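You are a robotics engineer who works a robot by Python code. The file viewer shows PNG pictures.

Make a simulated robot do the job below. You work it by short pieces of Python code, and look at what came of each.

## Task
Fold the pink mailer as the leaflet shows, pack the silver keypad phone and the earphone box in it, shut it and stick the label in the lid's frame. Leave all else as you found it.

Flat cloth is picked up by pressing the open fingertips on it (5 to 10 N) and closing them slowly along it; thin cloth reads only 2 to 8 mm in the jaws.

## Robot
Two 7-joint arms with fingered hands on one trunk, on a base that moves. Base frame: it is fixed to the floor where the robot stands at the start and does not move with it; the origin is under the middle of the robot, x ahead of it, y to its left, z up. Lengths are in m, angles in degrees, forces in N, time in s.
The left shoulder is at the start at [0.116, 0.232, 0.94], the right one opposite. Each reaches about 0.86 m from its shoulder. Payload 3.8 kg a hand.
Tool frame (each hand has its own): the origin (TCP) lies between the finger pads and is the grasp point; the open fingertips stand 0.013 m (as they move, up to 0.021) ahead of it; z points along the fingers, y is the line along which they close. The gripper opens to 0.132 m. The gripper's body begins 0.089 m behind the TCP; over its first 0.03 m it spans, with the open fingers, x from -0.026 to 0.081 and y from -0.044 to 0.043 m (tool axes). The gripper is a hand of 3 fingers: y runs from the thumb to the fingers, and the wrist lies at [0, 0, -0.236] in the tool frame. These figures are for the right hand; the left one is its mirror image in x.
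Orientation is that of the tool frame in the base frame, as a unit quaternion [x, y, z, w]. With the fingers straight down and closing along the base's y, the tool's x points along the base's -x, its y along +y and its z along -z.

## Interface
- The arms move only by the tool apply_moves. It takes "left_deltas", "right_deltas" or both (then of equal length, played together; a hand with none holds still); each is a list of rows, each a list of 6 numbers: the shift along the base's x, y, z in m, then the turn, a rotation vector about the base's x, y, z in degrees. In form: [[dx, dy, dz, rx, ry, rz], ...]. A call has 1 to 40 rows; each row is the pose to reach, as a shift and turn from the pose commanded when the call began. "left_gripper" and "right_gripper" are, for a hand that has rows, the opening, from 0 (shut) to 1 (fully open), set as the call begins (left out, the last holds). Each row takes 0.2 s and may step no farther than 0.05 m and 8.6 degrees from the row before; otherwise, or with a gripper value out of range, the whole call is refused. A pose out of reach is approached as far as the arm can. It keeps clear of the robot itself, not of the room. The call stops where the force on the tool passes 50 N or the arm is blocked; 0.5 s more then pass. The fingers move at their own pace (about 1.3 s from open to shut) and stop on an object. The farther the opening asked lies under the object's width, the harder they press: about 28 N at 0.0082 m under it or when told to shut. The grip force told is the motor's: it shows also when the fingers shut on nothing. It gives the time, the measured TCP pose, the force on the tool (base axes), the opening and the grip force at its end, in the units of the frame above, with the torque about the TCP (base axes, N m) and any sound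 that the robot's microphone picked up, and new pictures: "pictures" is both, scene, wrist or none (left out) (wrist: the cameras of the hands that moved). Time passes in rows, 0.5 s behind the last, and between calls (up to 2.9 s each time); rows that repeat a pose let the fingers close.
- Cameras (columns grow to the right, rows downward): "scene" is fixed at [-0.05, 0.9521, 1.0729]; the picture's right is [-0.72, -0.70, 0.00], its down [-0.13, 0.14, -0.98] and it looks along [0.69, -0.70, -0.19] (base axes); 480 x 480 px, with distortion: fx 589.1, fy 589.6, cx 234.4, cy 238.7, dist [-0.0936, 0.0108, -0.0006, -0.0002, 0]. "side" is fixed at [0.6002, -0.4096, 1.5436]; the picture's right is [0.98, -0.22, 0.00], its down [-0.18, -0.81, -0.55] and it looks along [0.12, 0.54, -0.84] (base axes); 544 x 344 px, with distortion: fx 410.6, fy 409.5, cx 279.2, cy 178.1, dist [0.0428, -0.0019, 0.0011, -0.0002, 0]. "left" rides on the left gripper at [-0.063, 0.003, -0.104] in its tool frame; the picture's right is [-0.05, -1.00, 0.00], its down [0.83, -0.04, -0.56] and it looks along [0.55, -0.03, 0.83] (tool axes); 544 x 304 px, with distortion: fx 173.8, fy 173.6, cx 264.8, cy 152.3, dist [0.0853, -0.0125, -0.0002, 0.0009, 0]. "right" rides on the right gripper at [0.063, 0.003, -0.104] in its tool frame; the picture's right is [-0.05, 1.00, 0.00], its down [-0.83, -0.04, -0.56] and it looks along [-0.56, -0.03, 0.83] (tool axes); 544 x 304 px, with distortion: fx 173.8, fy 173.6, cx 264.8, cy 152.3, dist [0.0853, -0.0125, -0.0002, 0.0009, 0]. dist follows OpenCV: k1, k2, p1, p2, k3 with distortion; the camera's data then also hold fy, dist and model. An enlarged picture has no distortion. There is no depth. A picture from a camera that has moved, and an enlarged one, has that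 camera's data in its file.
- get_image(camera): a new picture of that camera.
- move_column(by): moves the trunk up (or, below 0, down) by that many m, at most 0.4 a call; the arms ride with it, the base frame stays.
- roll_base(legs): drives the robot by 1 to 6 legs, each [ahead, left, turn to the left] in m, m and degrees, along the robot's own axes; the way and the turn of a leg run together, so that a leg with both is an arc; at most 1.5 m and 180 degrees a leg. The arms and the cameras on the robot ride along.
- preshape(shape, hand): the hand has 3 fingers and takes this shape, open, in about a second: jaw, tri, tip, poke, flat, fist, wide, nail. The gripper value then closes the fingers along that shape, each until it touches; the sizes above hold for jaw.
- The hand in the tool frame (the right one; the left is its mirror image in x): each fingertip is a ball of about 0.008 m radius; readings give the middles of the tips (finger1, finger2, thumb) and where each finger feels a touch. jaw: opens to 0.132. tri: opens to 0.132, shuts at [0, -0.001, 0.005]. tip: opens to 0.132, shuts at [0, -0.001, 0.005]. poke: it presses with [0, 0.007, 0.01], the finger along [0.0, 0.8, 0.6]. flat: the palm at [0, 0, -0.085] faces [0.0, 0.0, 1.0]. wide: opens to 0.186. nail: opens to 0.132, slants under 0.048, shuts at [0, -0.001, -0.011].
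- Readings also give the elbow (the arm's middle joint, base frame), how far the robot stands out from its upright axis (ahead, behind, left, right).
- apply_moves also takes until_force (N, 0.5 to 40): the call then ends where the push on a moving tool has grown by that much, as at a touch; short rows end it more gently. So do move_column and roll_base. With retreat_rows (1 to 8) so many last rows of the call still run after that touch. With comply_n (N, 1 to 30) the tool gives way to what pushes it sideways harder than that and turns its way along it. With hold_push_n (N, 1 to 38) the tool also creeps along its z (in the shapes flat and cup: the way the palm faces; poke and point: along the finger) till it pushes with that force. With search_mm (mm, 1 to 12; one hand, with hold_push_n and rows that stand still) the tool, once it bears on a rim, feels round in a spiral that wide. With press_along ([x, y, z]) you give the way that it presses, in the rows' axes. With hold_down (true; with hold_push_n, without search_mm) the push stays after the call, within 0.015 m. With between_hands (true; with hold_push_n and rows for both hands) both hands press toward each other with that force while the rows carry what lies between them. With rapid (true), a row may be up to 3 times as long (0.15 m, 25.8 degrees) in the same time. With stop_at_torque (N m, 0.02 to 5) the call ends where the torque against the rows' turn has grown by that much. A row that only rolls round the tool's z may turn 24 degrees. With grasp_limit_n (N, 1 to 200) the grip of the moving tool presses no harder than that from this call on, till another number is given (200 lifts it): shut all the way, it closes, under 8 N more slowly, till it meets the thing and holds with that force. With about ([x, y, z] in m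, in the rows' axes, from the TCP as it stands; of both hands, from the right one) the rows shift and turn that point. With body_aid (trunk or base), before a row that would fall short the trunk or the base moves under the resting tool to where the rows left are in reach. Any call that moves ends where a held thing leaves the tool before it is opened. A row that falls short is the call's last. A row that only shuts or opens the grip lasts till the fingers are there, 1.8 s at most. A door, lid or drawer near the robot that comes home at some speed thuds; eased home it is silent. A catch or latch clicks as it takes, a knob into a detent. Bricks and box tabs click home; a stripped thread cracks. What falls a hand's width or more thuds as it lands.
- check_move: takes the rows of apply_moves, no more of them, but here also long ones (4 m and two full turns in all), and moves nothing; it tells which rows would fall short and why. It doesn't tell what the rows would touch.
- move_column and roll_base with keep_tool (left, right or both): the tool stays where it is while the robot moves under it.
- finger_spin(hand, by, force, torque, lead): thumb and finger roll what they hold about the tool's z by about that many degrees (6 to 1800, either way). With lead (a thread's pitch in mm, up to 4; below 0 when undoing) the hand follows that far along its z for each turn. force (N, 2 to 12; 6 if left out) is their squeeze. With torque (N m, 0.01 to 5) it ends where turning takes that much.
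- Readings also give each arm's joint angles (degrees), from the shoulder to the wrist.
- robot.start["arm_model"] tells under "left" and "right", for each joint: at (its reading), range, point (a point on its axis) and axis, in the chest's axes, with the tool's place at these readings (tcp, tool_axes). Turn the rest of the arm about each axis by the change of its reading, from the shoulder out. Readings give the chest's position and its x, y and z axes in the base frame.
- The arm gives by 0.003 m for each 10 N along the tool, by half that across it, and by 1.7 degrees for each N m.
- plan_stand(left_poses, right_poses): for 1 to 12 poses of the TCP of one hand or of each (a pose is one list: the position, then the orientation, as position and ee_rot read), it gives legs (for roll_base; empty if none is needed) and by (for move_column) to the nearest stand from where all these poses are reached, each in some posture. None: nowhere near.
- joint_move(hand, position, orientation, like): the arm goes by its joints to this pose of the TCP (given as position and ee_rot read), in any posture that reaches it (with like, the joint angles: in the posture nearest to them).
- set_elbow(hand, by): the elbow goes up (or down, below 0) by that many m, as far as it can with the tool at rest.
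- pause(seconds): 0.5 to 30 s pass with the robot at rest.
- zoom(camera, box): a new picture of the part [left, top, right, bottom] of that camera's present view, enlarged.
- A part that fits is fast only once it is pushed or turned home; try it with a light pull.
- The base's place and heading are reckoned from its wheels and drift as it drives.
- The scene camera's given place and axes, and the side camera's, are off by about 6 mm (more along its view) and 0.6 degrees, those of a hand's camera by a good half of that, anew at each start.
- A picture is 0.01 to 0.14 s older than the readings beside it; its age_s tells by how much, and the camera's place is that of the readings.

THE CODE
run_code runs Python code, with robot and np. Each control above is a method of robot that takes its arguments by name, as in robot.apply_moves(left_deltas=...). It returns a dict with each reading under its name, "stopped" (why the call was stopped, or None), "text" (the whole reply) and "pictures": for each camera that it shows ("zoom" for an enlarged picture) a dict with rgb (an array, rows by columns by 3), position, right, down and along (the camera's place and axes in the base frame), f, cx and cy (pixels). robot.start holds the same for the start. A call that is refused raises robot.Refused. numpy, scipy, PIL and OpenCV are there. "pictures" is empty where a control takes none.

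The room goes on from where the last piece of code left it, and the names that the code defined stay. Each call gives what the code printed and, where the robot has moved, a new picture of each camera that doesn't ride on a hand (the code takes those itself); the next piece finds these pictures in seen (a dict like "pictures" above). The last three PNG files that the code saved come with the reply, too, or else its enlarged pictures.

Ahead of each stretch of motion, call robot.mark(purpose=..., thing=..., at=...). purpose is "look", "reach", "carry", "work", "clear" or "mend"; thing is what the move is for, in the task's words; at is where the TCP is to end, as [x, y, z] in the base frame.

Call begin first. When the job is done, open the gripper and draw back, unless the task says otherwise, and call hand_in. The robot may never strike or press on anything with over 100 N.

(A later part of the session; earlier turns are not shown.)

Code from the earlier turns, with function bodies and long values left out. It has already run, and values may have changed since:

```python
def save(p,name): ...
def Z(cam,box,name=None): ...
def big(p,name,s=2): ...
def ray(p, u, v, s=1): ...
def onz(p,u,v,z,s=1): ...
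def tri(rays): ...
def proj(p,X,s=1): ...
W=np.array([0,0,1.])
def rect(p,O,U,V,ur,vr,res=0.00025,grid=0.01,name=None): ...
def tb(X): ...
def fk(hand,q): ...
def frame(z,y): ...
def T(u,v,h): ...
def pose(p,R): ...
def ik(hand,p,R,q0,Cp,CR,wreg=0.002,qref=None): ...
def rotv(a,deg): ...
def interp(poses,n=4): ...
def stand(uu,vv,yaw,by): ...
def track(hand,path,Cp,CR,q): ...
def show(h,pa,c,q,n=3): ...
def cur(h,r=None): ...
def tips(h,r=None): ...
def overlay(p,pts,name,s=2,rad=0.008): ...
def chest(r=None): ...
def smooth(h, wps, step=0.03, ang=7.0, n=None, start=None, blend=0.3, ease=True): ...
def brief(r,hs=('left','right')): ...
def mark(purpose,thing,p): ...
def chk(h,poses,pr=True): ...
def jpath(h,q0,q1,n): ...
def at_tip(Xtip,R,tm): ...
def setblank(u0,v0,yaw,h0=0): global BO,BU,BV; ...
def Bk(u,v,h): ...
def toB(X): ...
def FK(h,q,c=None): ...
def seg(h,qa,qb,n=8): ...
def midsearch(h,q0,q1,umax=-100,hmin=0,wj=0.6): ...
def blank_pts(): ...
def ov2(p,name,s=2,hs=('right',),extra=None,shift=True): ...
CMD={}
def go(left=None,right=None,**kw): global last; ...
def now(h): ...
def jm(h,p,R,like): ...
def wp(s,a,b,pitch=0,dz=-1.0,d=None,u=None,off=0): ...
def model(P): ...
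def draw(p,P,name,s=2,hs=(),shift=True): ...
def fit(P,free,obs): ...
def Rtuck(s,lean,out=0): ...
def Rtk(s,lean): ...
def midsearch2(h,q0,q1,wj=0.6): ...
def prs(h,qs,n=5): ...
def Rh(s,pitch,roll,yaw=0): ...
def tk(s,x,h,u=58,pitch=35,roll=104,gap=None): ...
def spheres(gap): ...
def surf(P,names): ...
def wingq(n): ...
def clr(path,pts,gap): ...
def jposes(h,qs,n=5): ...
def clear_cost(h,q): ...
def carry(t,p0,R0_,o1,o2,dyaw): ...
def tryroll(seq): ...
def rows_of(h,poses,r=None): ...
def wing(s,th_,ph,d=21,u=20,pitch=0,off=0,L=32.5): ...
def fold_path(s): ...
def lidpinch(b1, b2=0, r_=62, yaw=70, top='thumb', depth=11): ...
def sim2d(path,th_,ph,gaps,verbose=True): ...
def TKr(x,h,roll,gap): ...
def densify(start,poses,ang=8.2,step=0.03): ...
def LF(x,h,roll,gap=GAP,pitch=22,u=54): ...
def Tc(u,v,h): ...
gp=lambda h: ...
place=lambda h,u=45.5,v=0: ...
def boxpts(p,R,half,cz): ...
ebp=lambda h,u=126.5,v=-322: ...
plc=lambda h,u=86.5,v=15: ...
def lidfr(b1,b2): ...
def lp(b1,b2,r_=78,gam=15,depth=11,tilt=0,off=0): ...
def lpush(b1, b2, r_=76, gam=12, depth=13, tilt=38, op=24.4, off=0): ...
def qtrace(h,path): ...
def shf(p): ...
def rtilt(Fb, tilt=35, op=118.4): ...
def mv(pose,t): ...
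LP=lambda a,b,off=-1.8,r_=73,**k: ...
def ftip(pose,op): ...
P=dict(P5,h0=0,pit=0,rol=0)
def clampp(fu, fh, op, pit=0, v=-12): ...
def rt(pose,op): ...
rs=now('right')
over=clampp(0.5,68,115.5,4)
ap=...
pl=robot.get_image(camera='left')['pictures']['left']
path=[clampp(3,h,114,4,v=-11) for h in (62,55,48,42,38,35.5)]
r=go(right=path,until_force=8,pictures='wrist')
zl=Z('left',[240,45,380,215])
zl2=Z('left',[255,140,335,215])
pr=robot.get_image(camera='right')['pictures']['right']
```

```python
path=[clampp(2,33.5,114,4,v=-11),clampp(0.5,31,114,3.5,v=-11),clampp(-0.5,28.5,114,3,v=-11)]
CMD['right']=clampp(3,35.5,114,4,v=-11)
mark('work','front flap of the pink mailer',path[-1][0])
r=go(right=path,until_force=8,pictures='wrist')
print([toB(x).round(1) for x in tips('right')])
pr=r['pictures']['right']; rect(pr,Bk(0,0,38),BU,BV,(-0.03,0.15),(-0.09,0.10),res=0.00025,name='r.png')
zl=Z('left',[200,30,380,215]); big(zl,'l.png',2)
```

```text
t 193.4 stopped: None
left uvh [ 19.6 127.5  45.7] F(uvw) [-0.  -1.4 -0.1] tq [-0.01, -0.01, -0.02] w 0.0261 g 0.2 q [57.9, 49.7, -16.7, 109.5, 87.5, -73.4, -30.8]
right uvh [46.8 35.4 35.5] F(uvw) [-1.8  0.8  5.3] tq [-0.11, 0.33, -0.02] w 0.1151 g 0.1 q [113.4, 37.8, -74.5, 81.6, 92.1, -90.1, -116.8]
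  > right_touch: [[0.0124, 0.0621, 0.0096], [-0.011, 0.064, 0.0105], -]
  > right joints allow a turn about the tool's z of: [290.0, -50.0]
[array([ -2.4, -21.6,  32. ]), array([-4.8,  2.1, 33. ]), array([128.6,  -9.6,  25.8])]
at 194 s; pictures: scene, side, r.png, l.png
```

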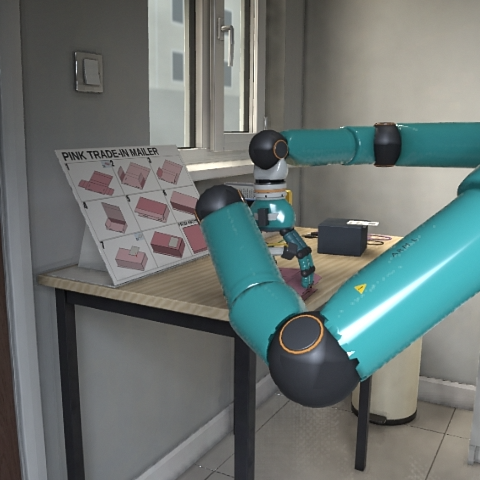

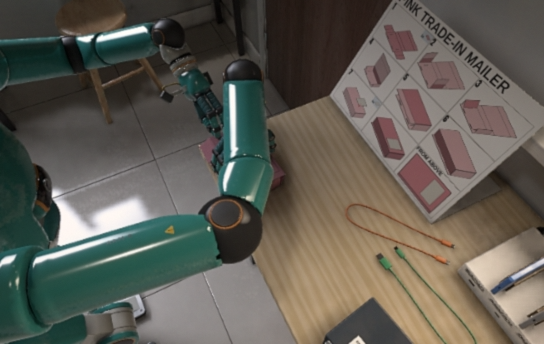

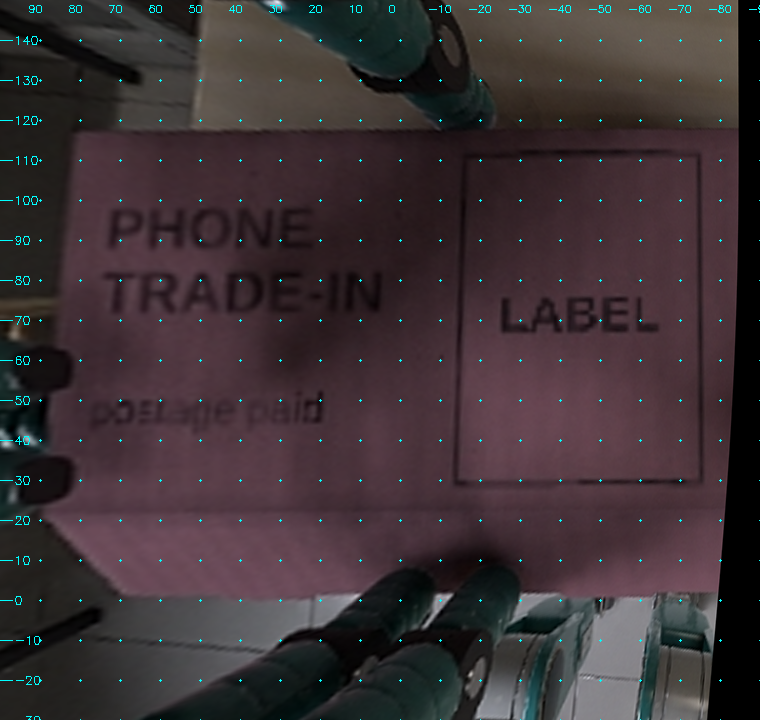

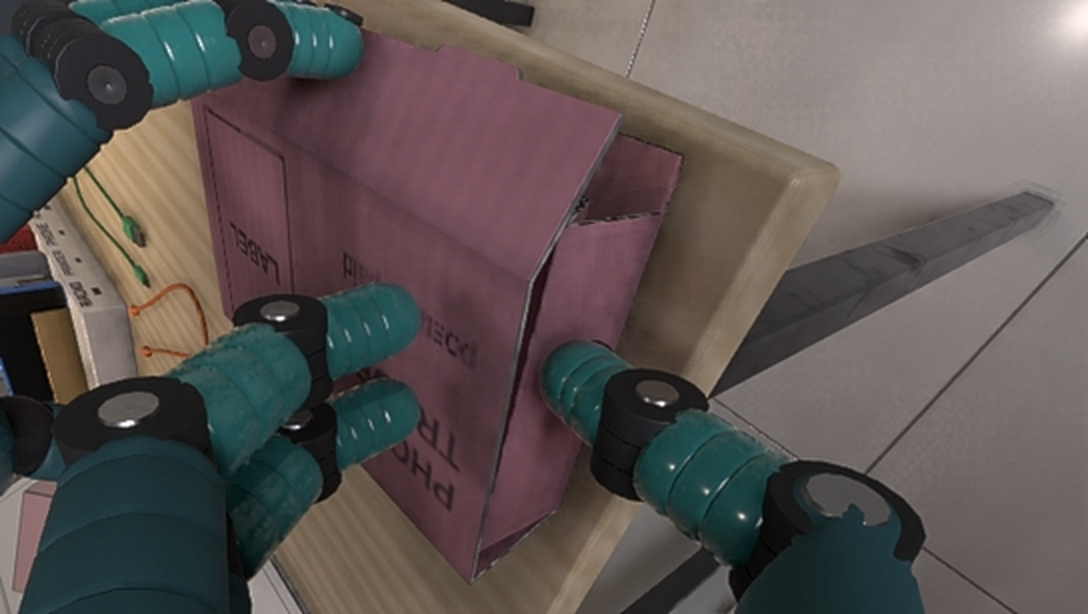

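```python
c0=clampp(-0.5,28.5,114,3,v=-11); CMD['right']=c0
print(toB(c0[0]))
cT=lambda u,h,pit,v=-11:(Bk(u,v,h),rotv(BV,pit)@frame(-W,-BU))
b=toB(c0[0])
rp=[cT(b[0]-0.5,b[2]-1.0,2.7),cT(b[0]-1.2,b[2]-2.8,2.2),cT(b[0]-2,b[2]-4.6,1.6),cT(b[0]-2.7,b[2]-6.2,1.0),cT(b[0]-3.2,b[2]-7.4,0.4),cT(b[0]-3.5,b[2]-8.0,0)]
Ls=now('left'); Lh=(Ls[0]-BU*0.007+BV*0.003-W*0.005,Ls[1])
mark('work','back wall and front flap of the pink mailer',rp[-1][0])
r=go(right=rp,left=interp([Ls,Lh],6),right_gripper=0.66,grasp_limit_n=10,pictures='wrist')
print([toB(x).round(1) for x in tips('right')],[toB(x).round(1) for x in tips('left')])
pr=r['pictures']['right']; rect(pr,Bk(0,0,37),BU,BV,(-0.03,0.15),(-0.09,0.10),res=0.00025,name='r.png')
zl=Z('left',[200,30,380,225]); big(zl,'l.png',2)
```

```text
[ 64.2993 -11.      30.6116]
t 195.4 stopped: None
left uvh [ 11.6 130.   40.3] F(uvw) [ 0.5 -0.1  0.6] tq [0.0, 0.0, 0.01] w 0.0261 g 0.0 q [56.2, 50.1, -16.4, 111.0, 87.2, -72.7, -30.7]
right uvh [44.  35.3 28.1] F(uvw) [ 0.1 -1.3  8. ] tq [-0.1, 0.38, 0.03] w 0.1088 g 4.8 q [112.5, 39.0, -75.1, 86.2, 89.0, -87.9, -113.5]
  > right_touch: [[0.0111, 0.0591, 0.0075], [-0.0125, 0.0592, 0.0086], [0.0003, -0.0556, -0.0069]]
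  > left joints allow a turn about the tool's z of: [140.0, -200.0]
  > right joints allow a turn about the tool's z of: [280.0, -50.0]
[array([ -4.3, -21.8,  22.1]), array([-5.1,  2.4, 21.9]), array([122.4,  -9.8,  21. ])] [array([26.3, 69.9, 50.7]), array([50.2, 72.1, 49.3]), array([32.9, 98.3, 19.2])]
at 196 s; pictures: scene, side, r.png, l.png
```

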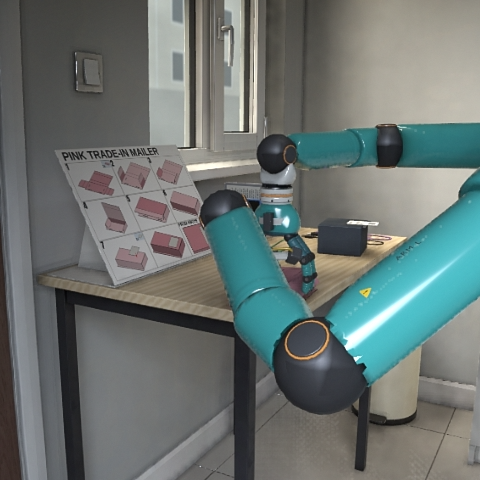

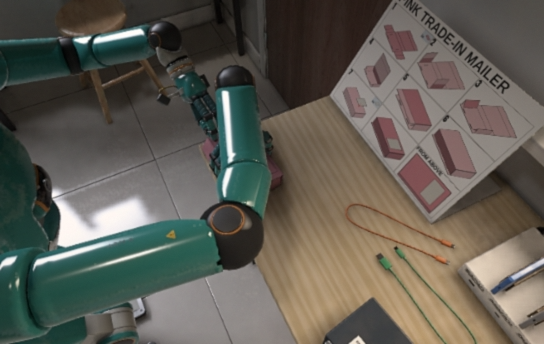

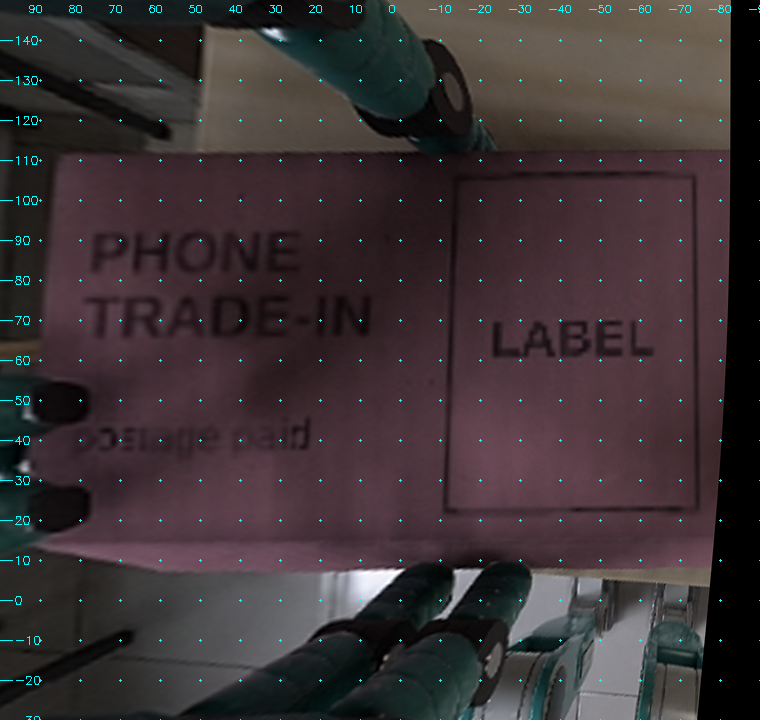

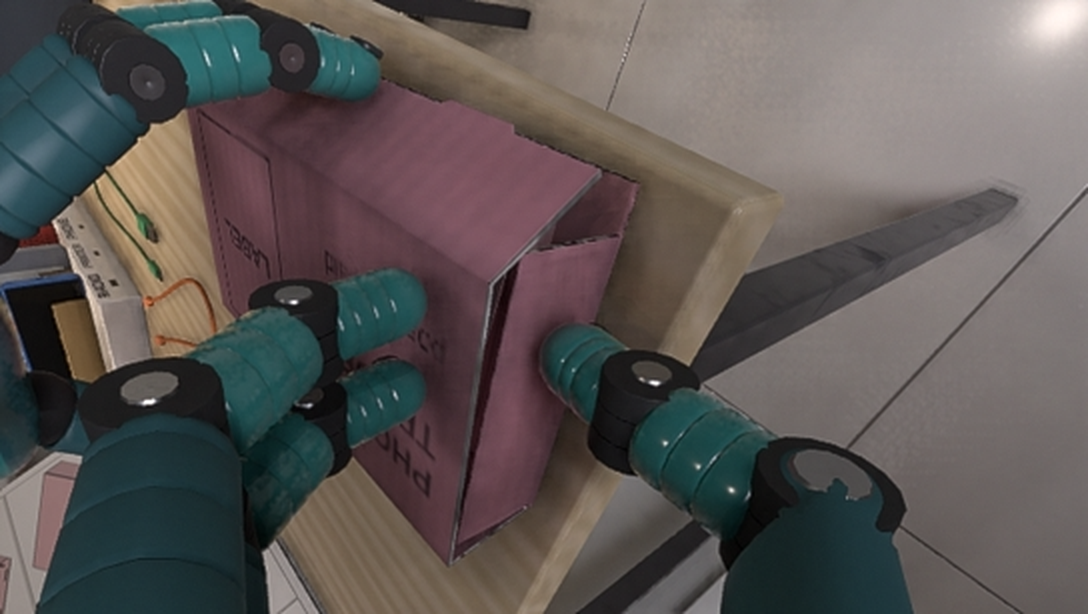

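```python
r=robot.get_image(camera='left'); print(r['text'][:1500])
```

```text
taken
at 196 s; pictures: none, as the robot has not moved
```

```python
b=toB(now('right')[0]); print(b)
rp=[cT(b[0]-0.3,b[2]+0.2,0),cT(b[0]-0.6,b[2]+0.4,0),cT(b[0]-0.9,b[2]+0.6,0),cT(b[0]-1.0,b[2]+0.7,0)]
r=go(right=rp,right_gripper=0.62,grasp_limit_n=14,pictures='wrist')
print([toB(x).round(1) for x in tips('right')],[toB(x).round(1) for x in tips('left')])
pr=r['pictures']['right']; rect(pr,Bk(0,0,37),BU,BV,(-0.03,0.15),(-0.09,0.10),res=0.00025,name='r.png')
zl=Z('left',[200,30,380,225]); big(zl,'l.png',2)
```

```text
[ 60.7993 -11.      22.6116]
t 196.5 stopped: None
left uvh [ 11.4 130.   40. ] F(uvw) [ 0.2 -0.4 -0.2] tq [0.0, 0.02, -0.02] w 0.0261 g 0.0 q [56.1, 50.0, -16.4, 111.0, 87.2, -72.7, -30.8]
right uvh [43.7 35.1 28.5] F(uvw) [ 0.1 -0.3  7.3] tq [-0.16, 0.33, -0.01] w 0.11 g 4.7 q [112.5, 39.2, -75.0, 86.4, 88.9, -87.9, -113.3]
  > right_touch: [[0.0114, 0.0579, 0.0092], [-0.0123, 0.0581, 0.009], [-0.0001, -0.0558, -0.0059]]
  > right joints allow a turn about the tool's z of: [280.0, -60.0]
[array([ -4.1, -22.6,  21.5]), array([-4.1,  2.2, 22.6]), array([120.7, -10.3,  21.4])] [array([26.2, 70. , 50.4]), array([50. , 72.2, 49. ]), array([32.7, 98.4, 18.9])]
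at 197 s; pictures: scene, side, r.png, l.png
```

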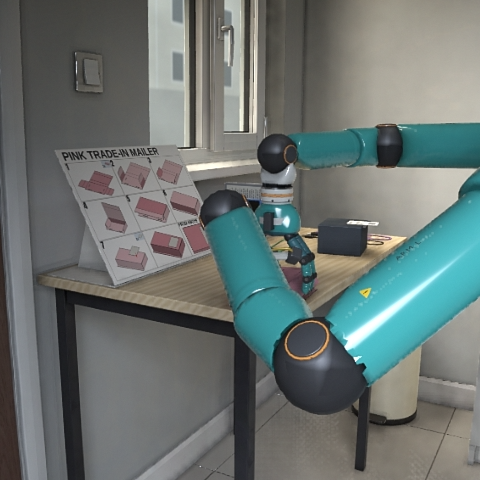

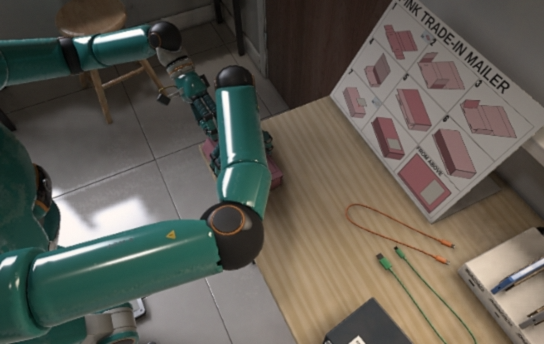

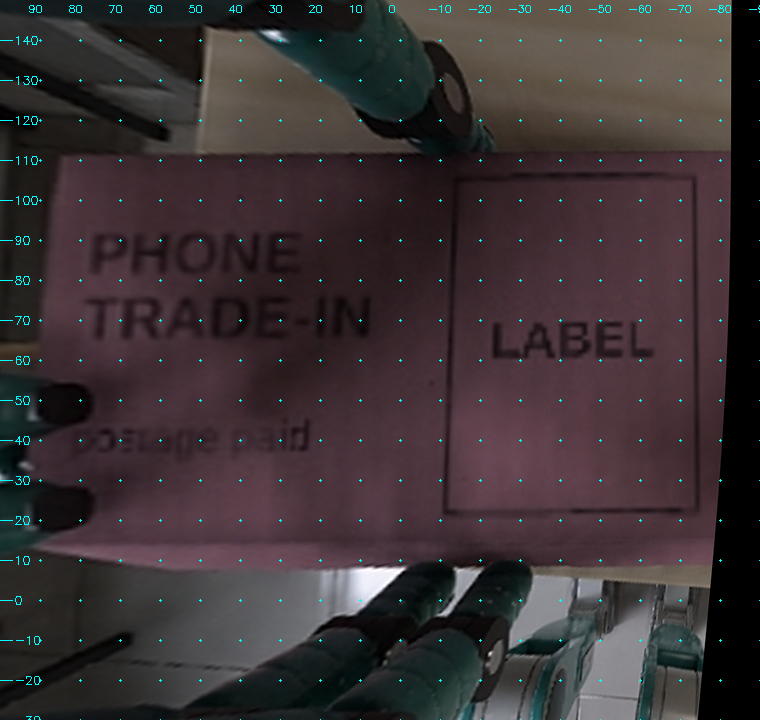

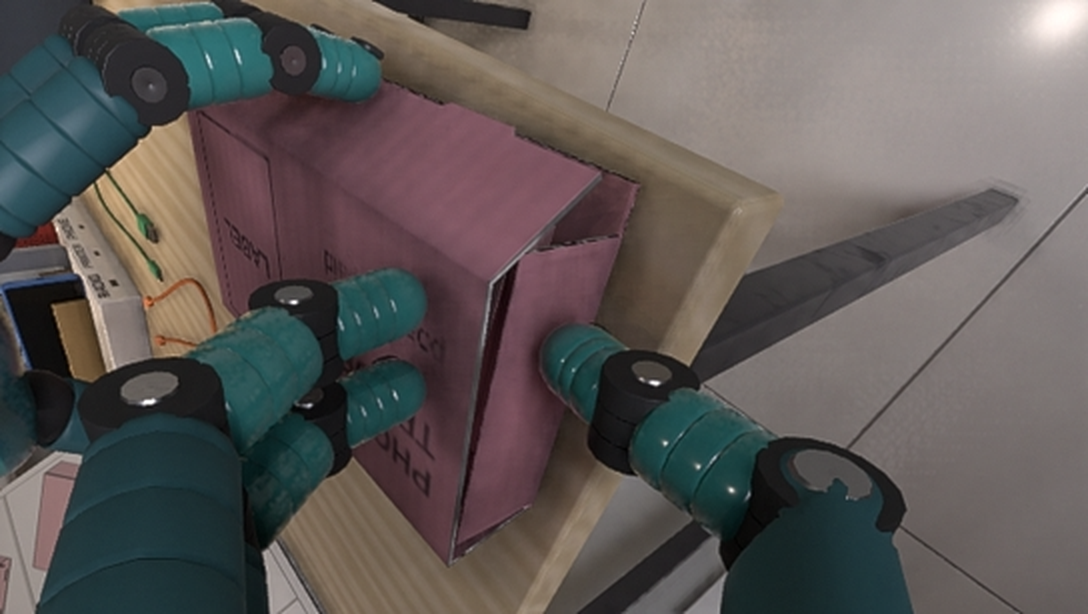

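```python
b=toB(now('right')[0]); print(b)
rp=[cT(b[0],b[2]+1.2,0),cT(b[0],b[2]+2.4,0),cT(b[0],b[2]+3.4,0),cT(b[0],b[2]+4.0,0)]
r=go(right=rp,right_gripper=0.0,grasp_limit_n=12,pictures='wrist')
print([toB(x).round(1) for x in tips('right')],[toB(x).round(1) for x in tips('left')])
pr=r['pictures']['right']; rect(pr,Bk(0,0,37),BU,BV,(-0.03,0.15),(-0.09,0.10),res=0.00025,name='r.png')
zl=Z('left',[200,30,380,225]); big(zl,'l.png',2)
```

```text
[ 59.7993 -11.      23.3116]
t 197.8 stopped: None
left uvh [ 11.8 130.1  39.9] F(uvw) [ 0.1 -0.2  0.5] tq [-0.04, 0.03, 0.02] w 0.0261 g 0.1 q [56.2, 50.1, -16.4, 111.1, 87.2, -72.7, -30.7]
right uvh [43.8 34.6 29.2] F(uvw) [ 0.7 -0.2  0.9] tq [0.02, 0.02, -0.02] w 0.1042 g 12.0 q [112.6, 39.3, -75.0, 87.0, 88.5, -87.9, -112.8]
  > right_touch: [[0.0115, 0.0538, 0.0067], [-0.0118, 0.0537, 0.0079], [0.0002, -0.0522, -0.0031]]
  > right joints allow a turn about the tool's z of: [280.0, -60.0]
[array([ -0.8, -22.4,  22. ]), array([-1.1,  1.2, 22.6]), array([116.9, -10.5,  21.7])] [array([26.6, 69.9, 50.3]), array([50.4, 72.2, 48.9]), array([33.1, 98.4, 18.8])]
at 198 s; pictures: scene, side, r.png, l.png
```

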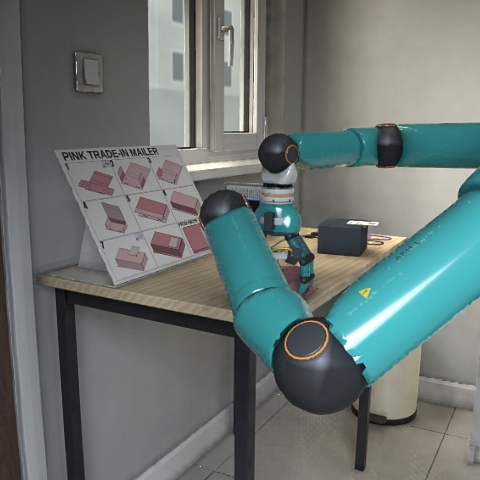

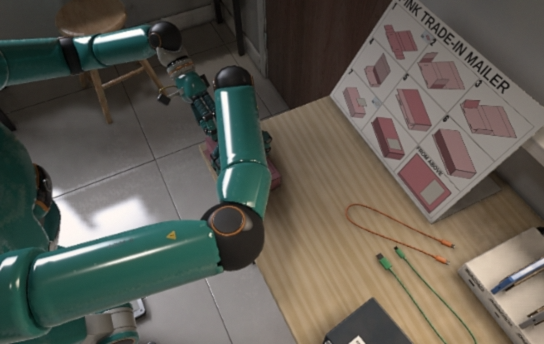

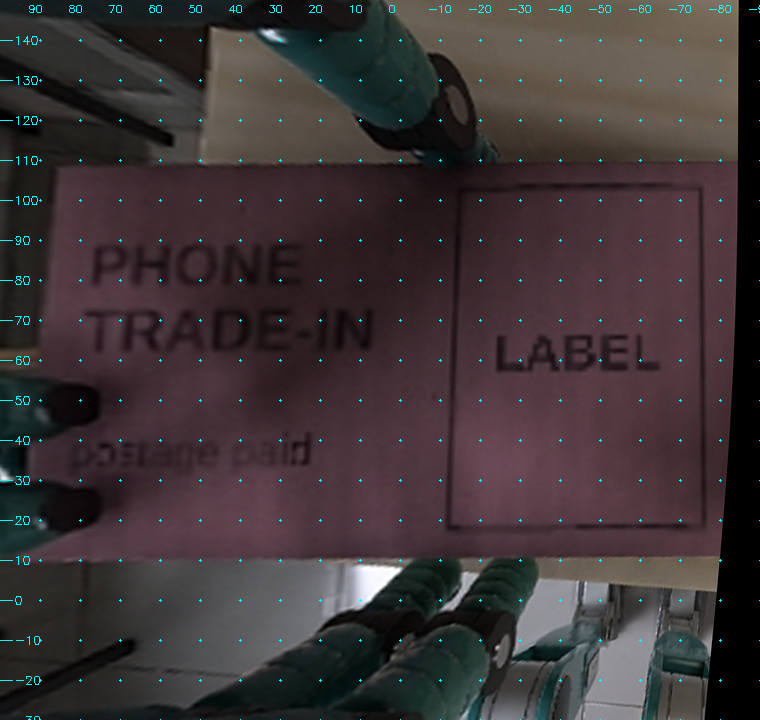

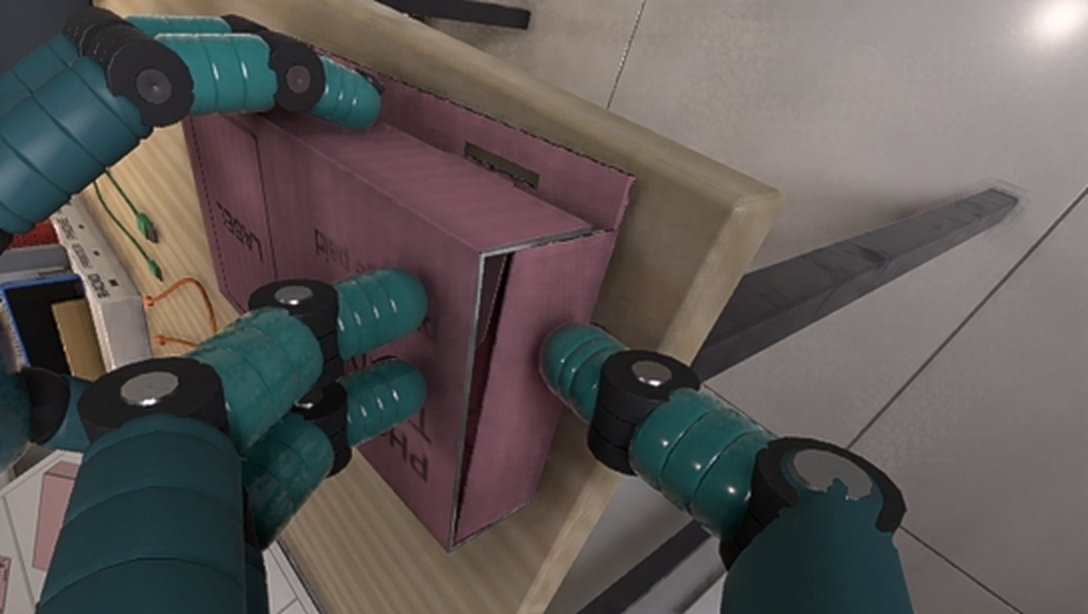

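```python
zl=Z('left',[265,60,355,125]); big(zl,'l.png',2)
zl2=Z('left',[255,160,335,220]); big(zl2,'a.png',2)
zs=Z('scene',[270,255,340,325]); big(zs,'c.png',2)
```

```text
at 198 s; pictures: l.png, a.png, c.png
```

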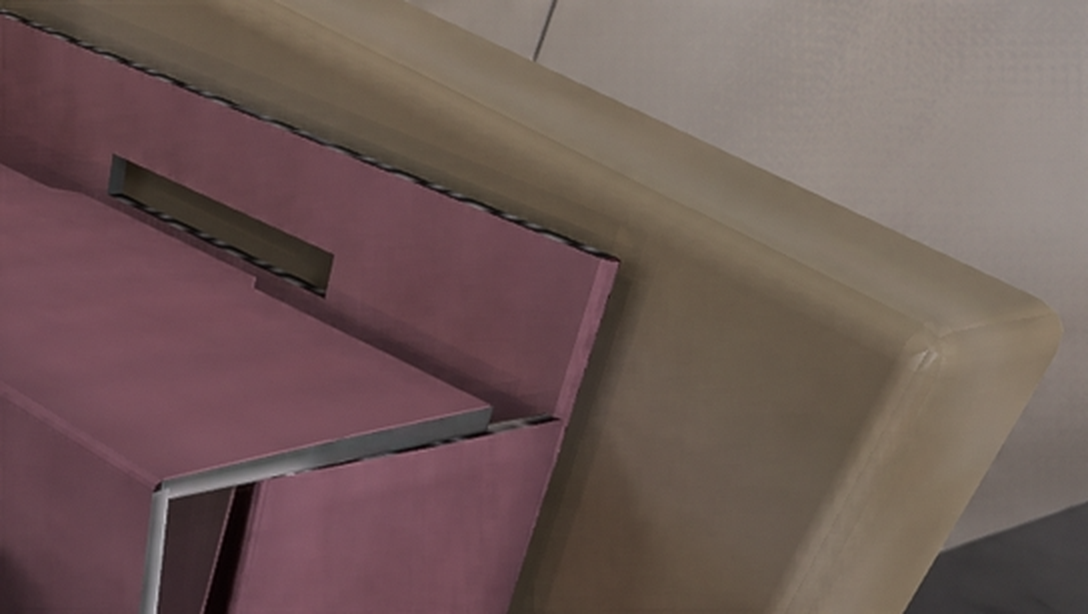

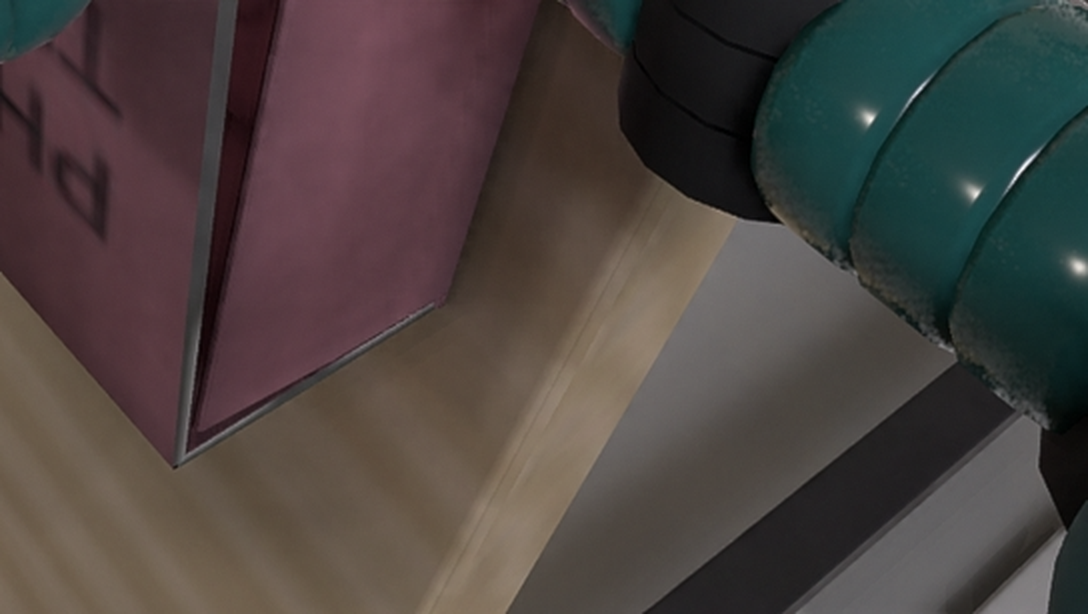

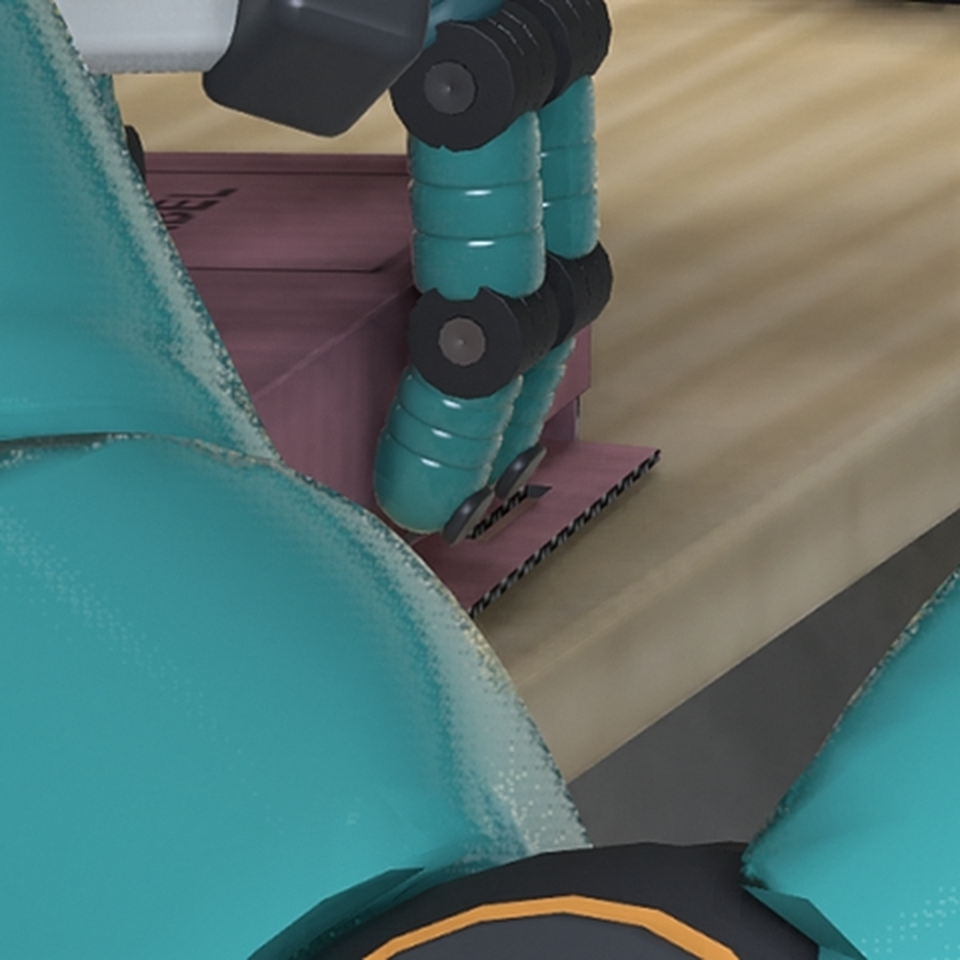

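```python
Rs=now('right'); Ls=now('left'); Hg=Bk(108,0,34)
def rotH(pose,a):
    Q=rotv(-BV,a); return Hg+Q@(pose[0]-Hg),Q@pose[1]
print(toB(rotH(Rs,5)[0]),toB(Rs[0]))
angs=[0.8,1.8,2.8,3.8,4.6,5.3,5.9]
rp=[rotH(Rs,a) for a in angs]
lp_=[(Ls[0]-W*x/1000,Ls[1]) for x in (2.5,4.5,6,7.5,8.7,9.7,10.5)]
mark('work','tabs of the front flap',rp[-1][0])
r=go(right=rp,left=lp_,until_force=12,pictures='wrist')
print([toB(x).round(1) for x in tips('right')],[toB(x).round(1) for x in tips('left')])
print([l for l in r['text'].split('\n') if 'sound' in l or 'click' in l])
zl=Z('left',[255,50,365,135]); big(zl,'l.png',2)
zl2=Z('left',[200,30,380,225]); big(zl2,'a.png',2)
zs=Z('scene',[270,255,340,325]); big(zs,'c.png',2)
```

```text
[ 60.5657 -11.      23.136 ] [ 59.7993 -11.      27.3116]
t 200.1 stopped: None
left uvh [ 12.  129.4  31.9] F(uvw) [-0.3 -0.3  5.5] tq [-0.11, -0.09, -0.03] w 0.0278 g 0.1 q [55.3, 49.6, -16.7, 110.5, 86.7, -72.0, -31.9]
right uvh [44.1 33.6 24.5] F(uvw) [0.6 0.6 0. ] tq [-0.09, 0.25, -0.04] w 0.0938 g 12.2 q [112.1, 41.0, -75.9, 92.8, 83.1, -85.2, -108.4]
  > left_touch: [[-0.0091, 0.0169, 0.0115], [0.0144, 0.0192, 0.0115], -]
  > right_touch: [[0.0103, 0.0495, 0.0053], [-0.0127, 0.0504, 0.0052], [0.0, -0.0502, -0.0014]]
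  > left joints allow a turn about the tool's z of: [140.0, -200.0]
  > right joints allow a turn about the tool's z of: [290.0, -60.0]
[array([  5. , -23.7,  11.7]), array([ 4.7,  0.2, 12.4]), array([114.9, -11.5,  22.6])] [array([26.5, 68.2, 43.4]), array([50.6, 70.4, 43. ]), array([33.2, 97.6, 10.7])]
[]
at 200 s; pictures: scene, side, l.png, a.png, c.png
```

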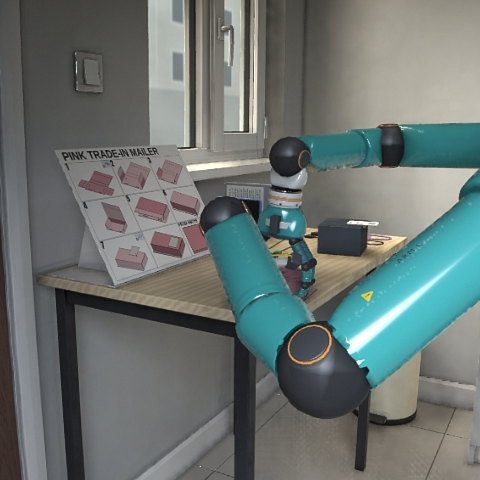

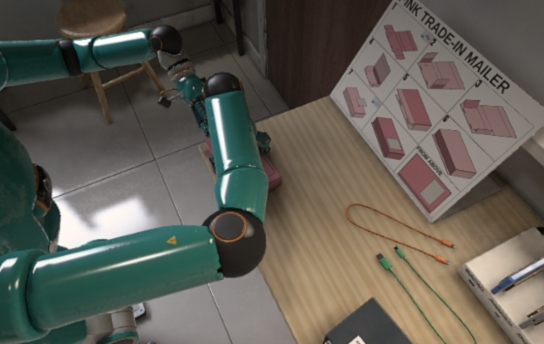

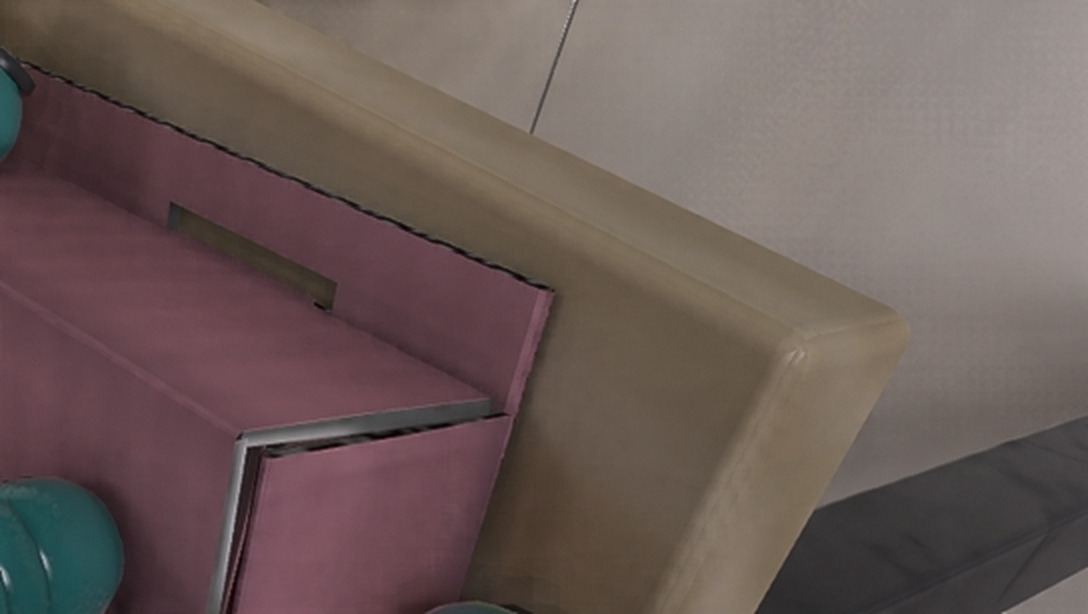

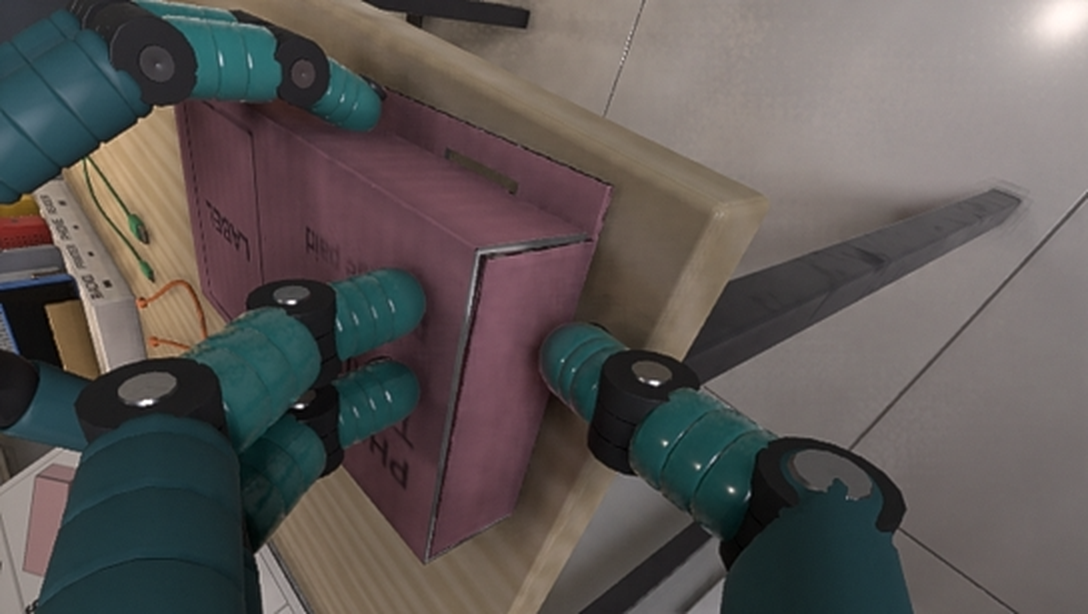

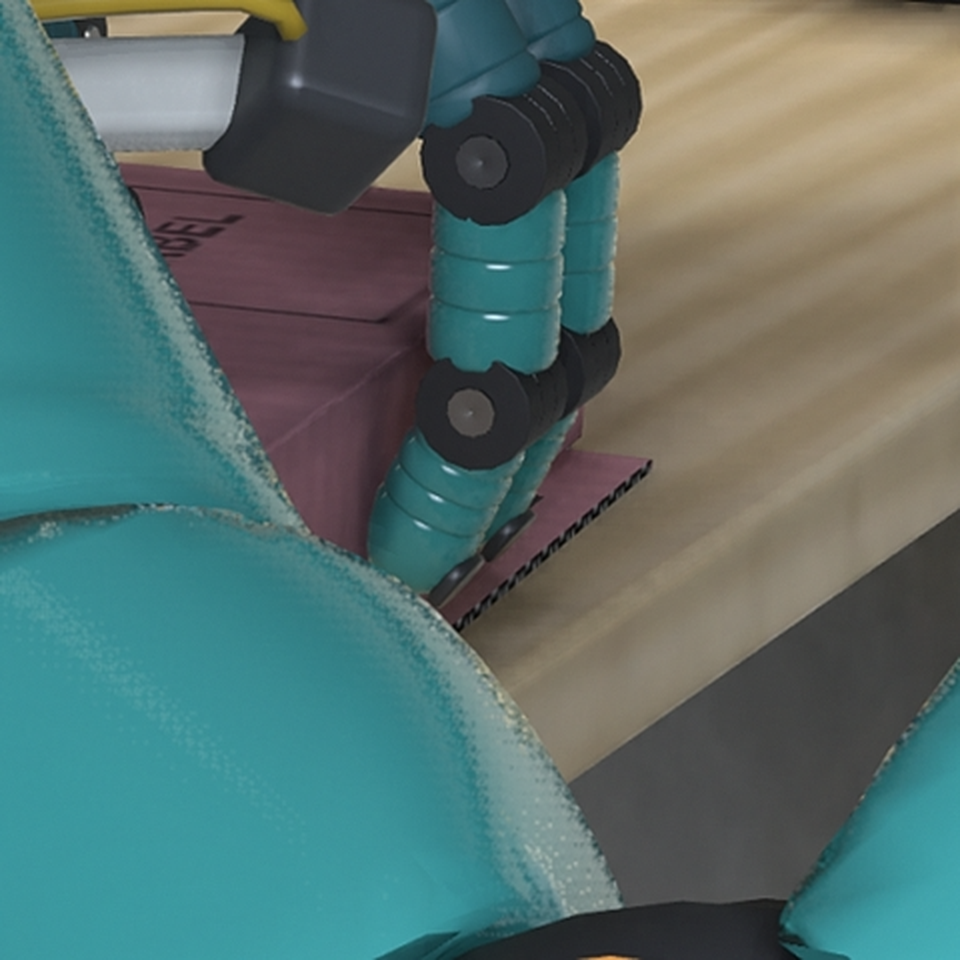

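```python
Rs=now('right'); Ls=now('left')
rp=[(Rs[0]-BU*0.0005,Rs[1]),(Rs[0]-BU*0.001,Rs[1])]+[(Rs[0]-BU*0.0012,Rs[1])]*3
lp_=[(Ls[0]-W*x/1000,Ls[1]) for x in (0,0,0.4,0.9,1.3)]
r=go(right=rp,left=lp_,right_gripper=0.76,pictures='wrist')
print([toB(x).round(1) for x in tips('right')],[toB(x).round(1) for x in tips('left')])
print(r['text'][:300]); print([k for k in r.keys() if 'sound' in k])
zl=Z('left',[255,50,365,135]); big(zl,'l.png',2)
zl2=Z('left',[200,30,380,225]); big(zl2,'a.png',2)
zs=Z('scene',[270,255,340,325]); big(zs,'c.png',2)
```

```text
t 202.0 stopped: None
left uvh [ 12.2 129.8  31.4] F(uvw) [-0.4 -0.6  6.3] tq [-0.1, -0.15, 0.0] w 0.0279 g 0.1 q [55.0, 49.6, -16.6, 110.5, 86.7, -71.7, -32.3]
right uvh [43.4 34.5 25.4] F(uvw) [-0.7 -0.3 -0.3] tq [0.0, -0.02, -0.02] w 0.1005 g 0.0 q [112.1, 41.2, -75.9, 93.3, 82.8, -85.1, -108.0]
  > left_touch: [[-0.0102, 0.0162, 0.0092], [0.0151, 0.0197, 0.0131], -]
  > left joints allow a turn about the tool's z of: [140.0, -200.0]
  > right joints allow a turn about the tool's z of: [290.0, -60.0]
[array([  1.5, -23.3,  12.7]), array([ 0.8,  1.5, 11.7]), array([117.8, -10.5,  23.9])] [array([26.7, 68.7, 43. ]), array([50.8, 70.8, 42.7]), array([33.5, 97.8, 10.1])]
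t: 202.0
left_position: [0.5855, 0.219, 0.7909]
left_ee_rot: [0.881, 0.208, 0.067, 0.42]
left_wrist_force: [-0.2, -0.7, 6.3]
left_torque: [-0.1, -0.15, 0.0]
left_grip_width: 0.0279
left_grasp_force: 0.1
left_shape: jaw
left_fingertips: [[-0.0121, 0.0211, 0.0051], [0.0121, 0.0222, 0.0048], [-0.0003, 
[]
at 202 s; pictures: scene, side, l.png, a.png, c.png
```

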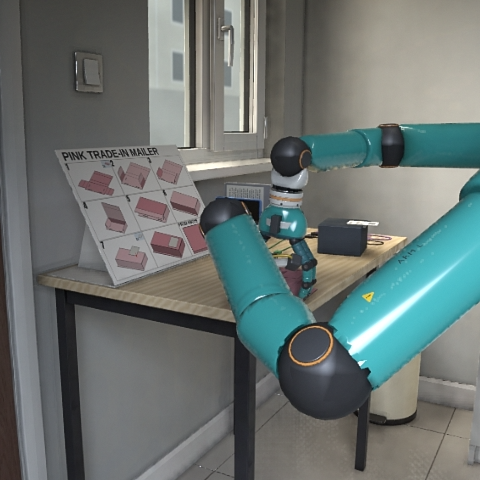

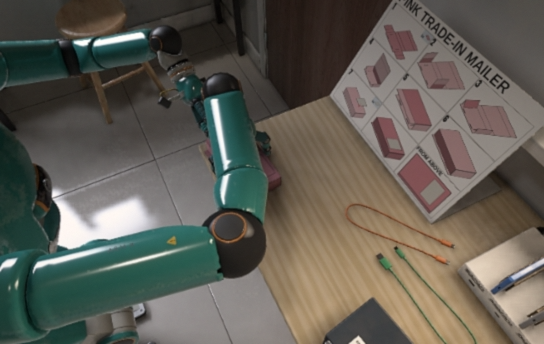

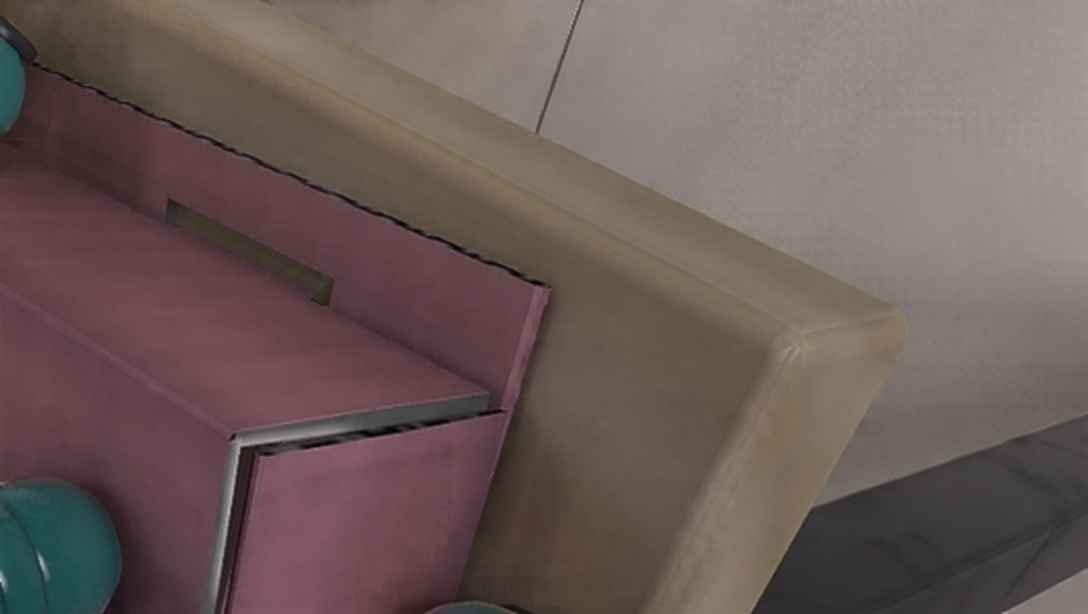

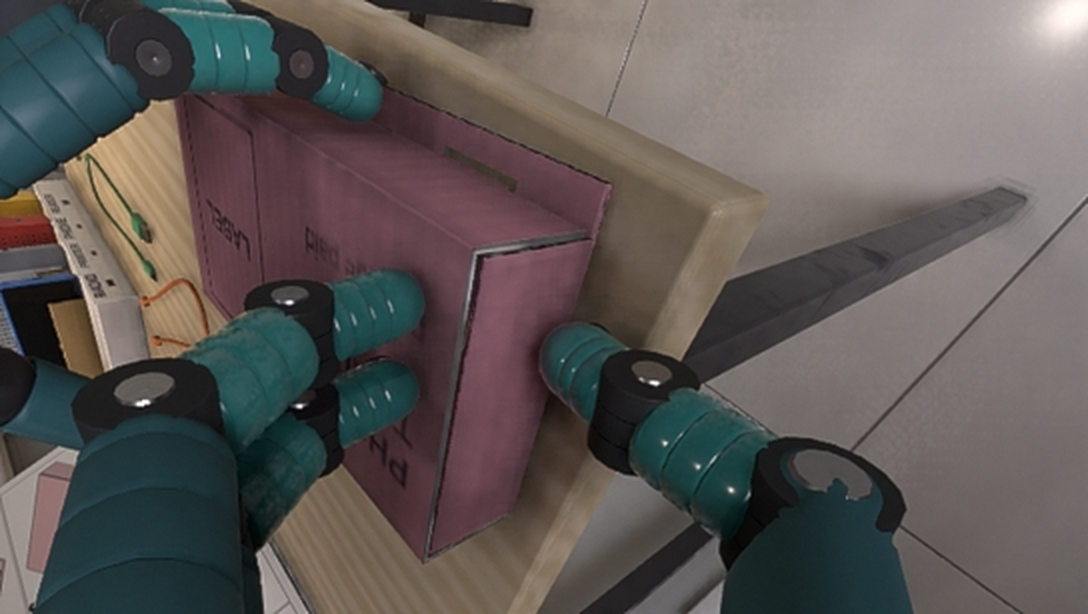

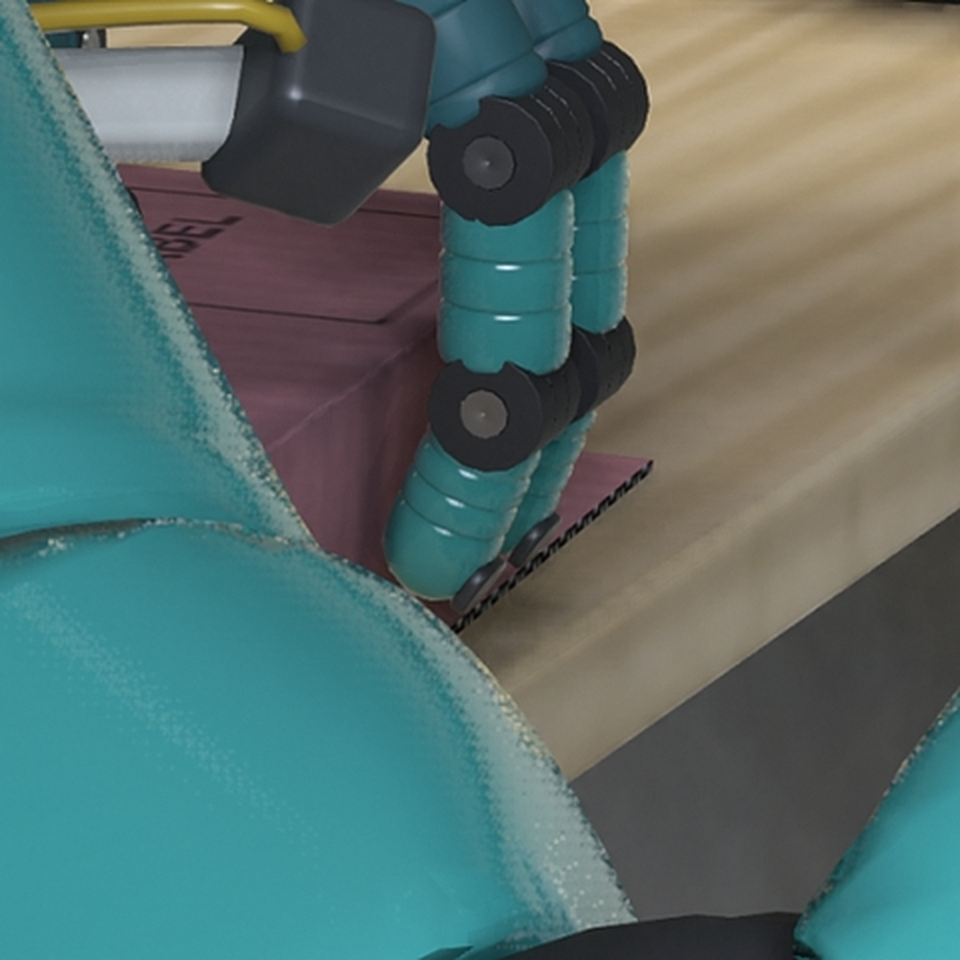

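```python
Rs=now('right'); Ls=now('left')
rp=[(Rs[0]+BU*0.0005,Rs[1])]+[(Rs[0]+BU*0.0009,Rs[1])]*4
lp_=[(Ls[0]+W*x/1000,Ls[1]) for x in (0.6,1.4,2.2,2.9,3.4)]
r=go(right=rp,left=lp_,pictures='wrist')
print([toB(x).round(1) for x in tips('right')],[toB(x).round(1) for x in tips('left')])
print([k for k in r.keys() if 'sound' in k])
zl=Z('left',[255,50,365,135]); big(zl,'l.png',2)
```

```text
t 203.2 stopped: None
left uvh [ 12.5 130.6  33.7] F(uvw) [ 0.6 -1.7  3.7] tq [-0.06, -0.13, -0.01] w 0.0257 g 0.2 q [55.4, 49.6, -16.6, 110.6, 86.8, -72.0, -31.9]
right uvh [44.4 33.8 26.2] F(uvw) [-1.  -0.4 -0.4] tq [-0.06, 0.0, 0.03] w 0.1006 g 0.1 q [112.2, 41.0, -75.9, 92.9, 82.8, -85.1, -108.2]
  > left_touch: [[-0.0105, 0.0143, 0.01], [0.0156, 0.0179, 0.0128], -]
  > right_touch: [-, [-0.0123, 0.0512, 0.0059], -]
  > left joints allow a turn about the tool's z of: [140.0, -200.0]
  > right joints allow a turn about the tool's z of: [290.0, -60.0]
[array([  2.4, -24.2,  13.6]), array([ 2. ,  0.1, 13.2]), array([118.6, -11.2,  24.6])] [array([26.6, 69.6, 44.3]), array([50.4, 73.3, 42.9]), array([33.9, 98.8, 12.5])]
[]
at 203 s; pictures: scene, side, l.png
```

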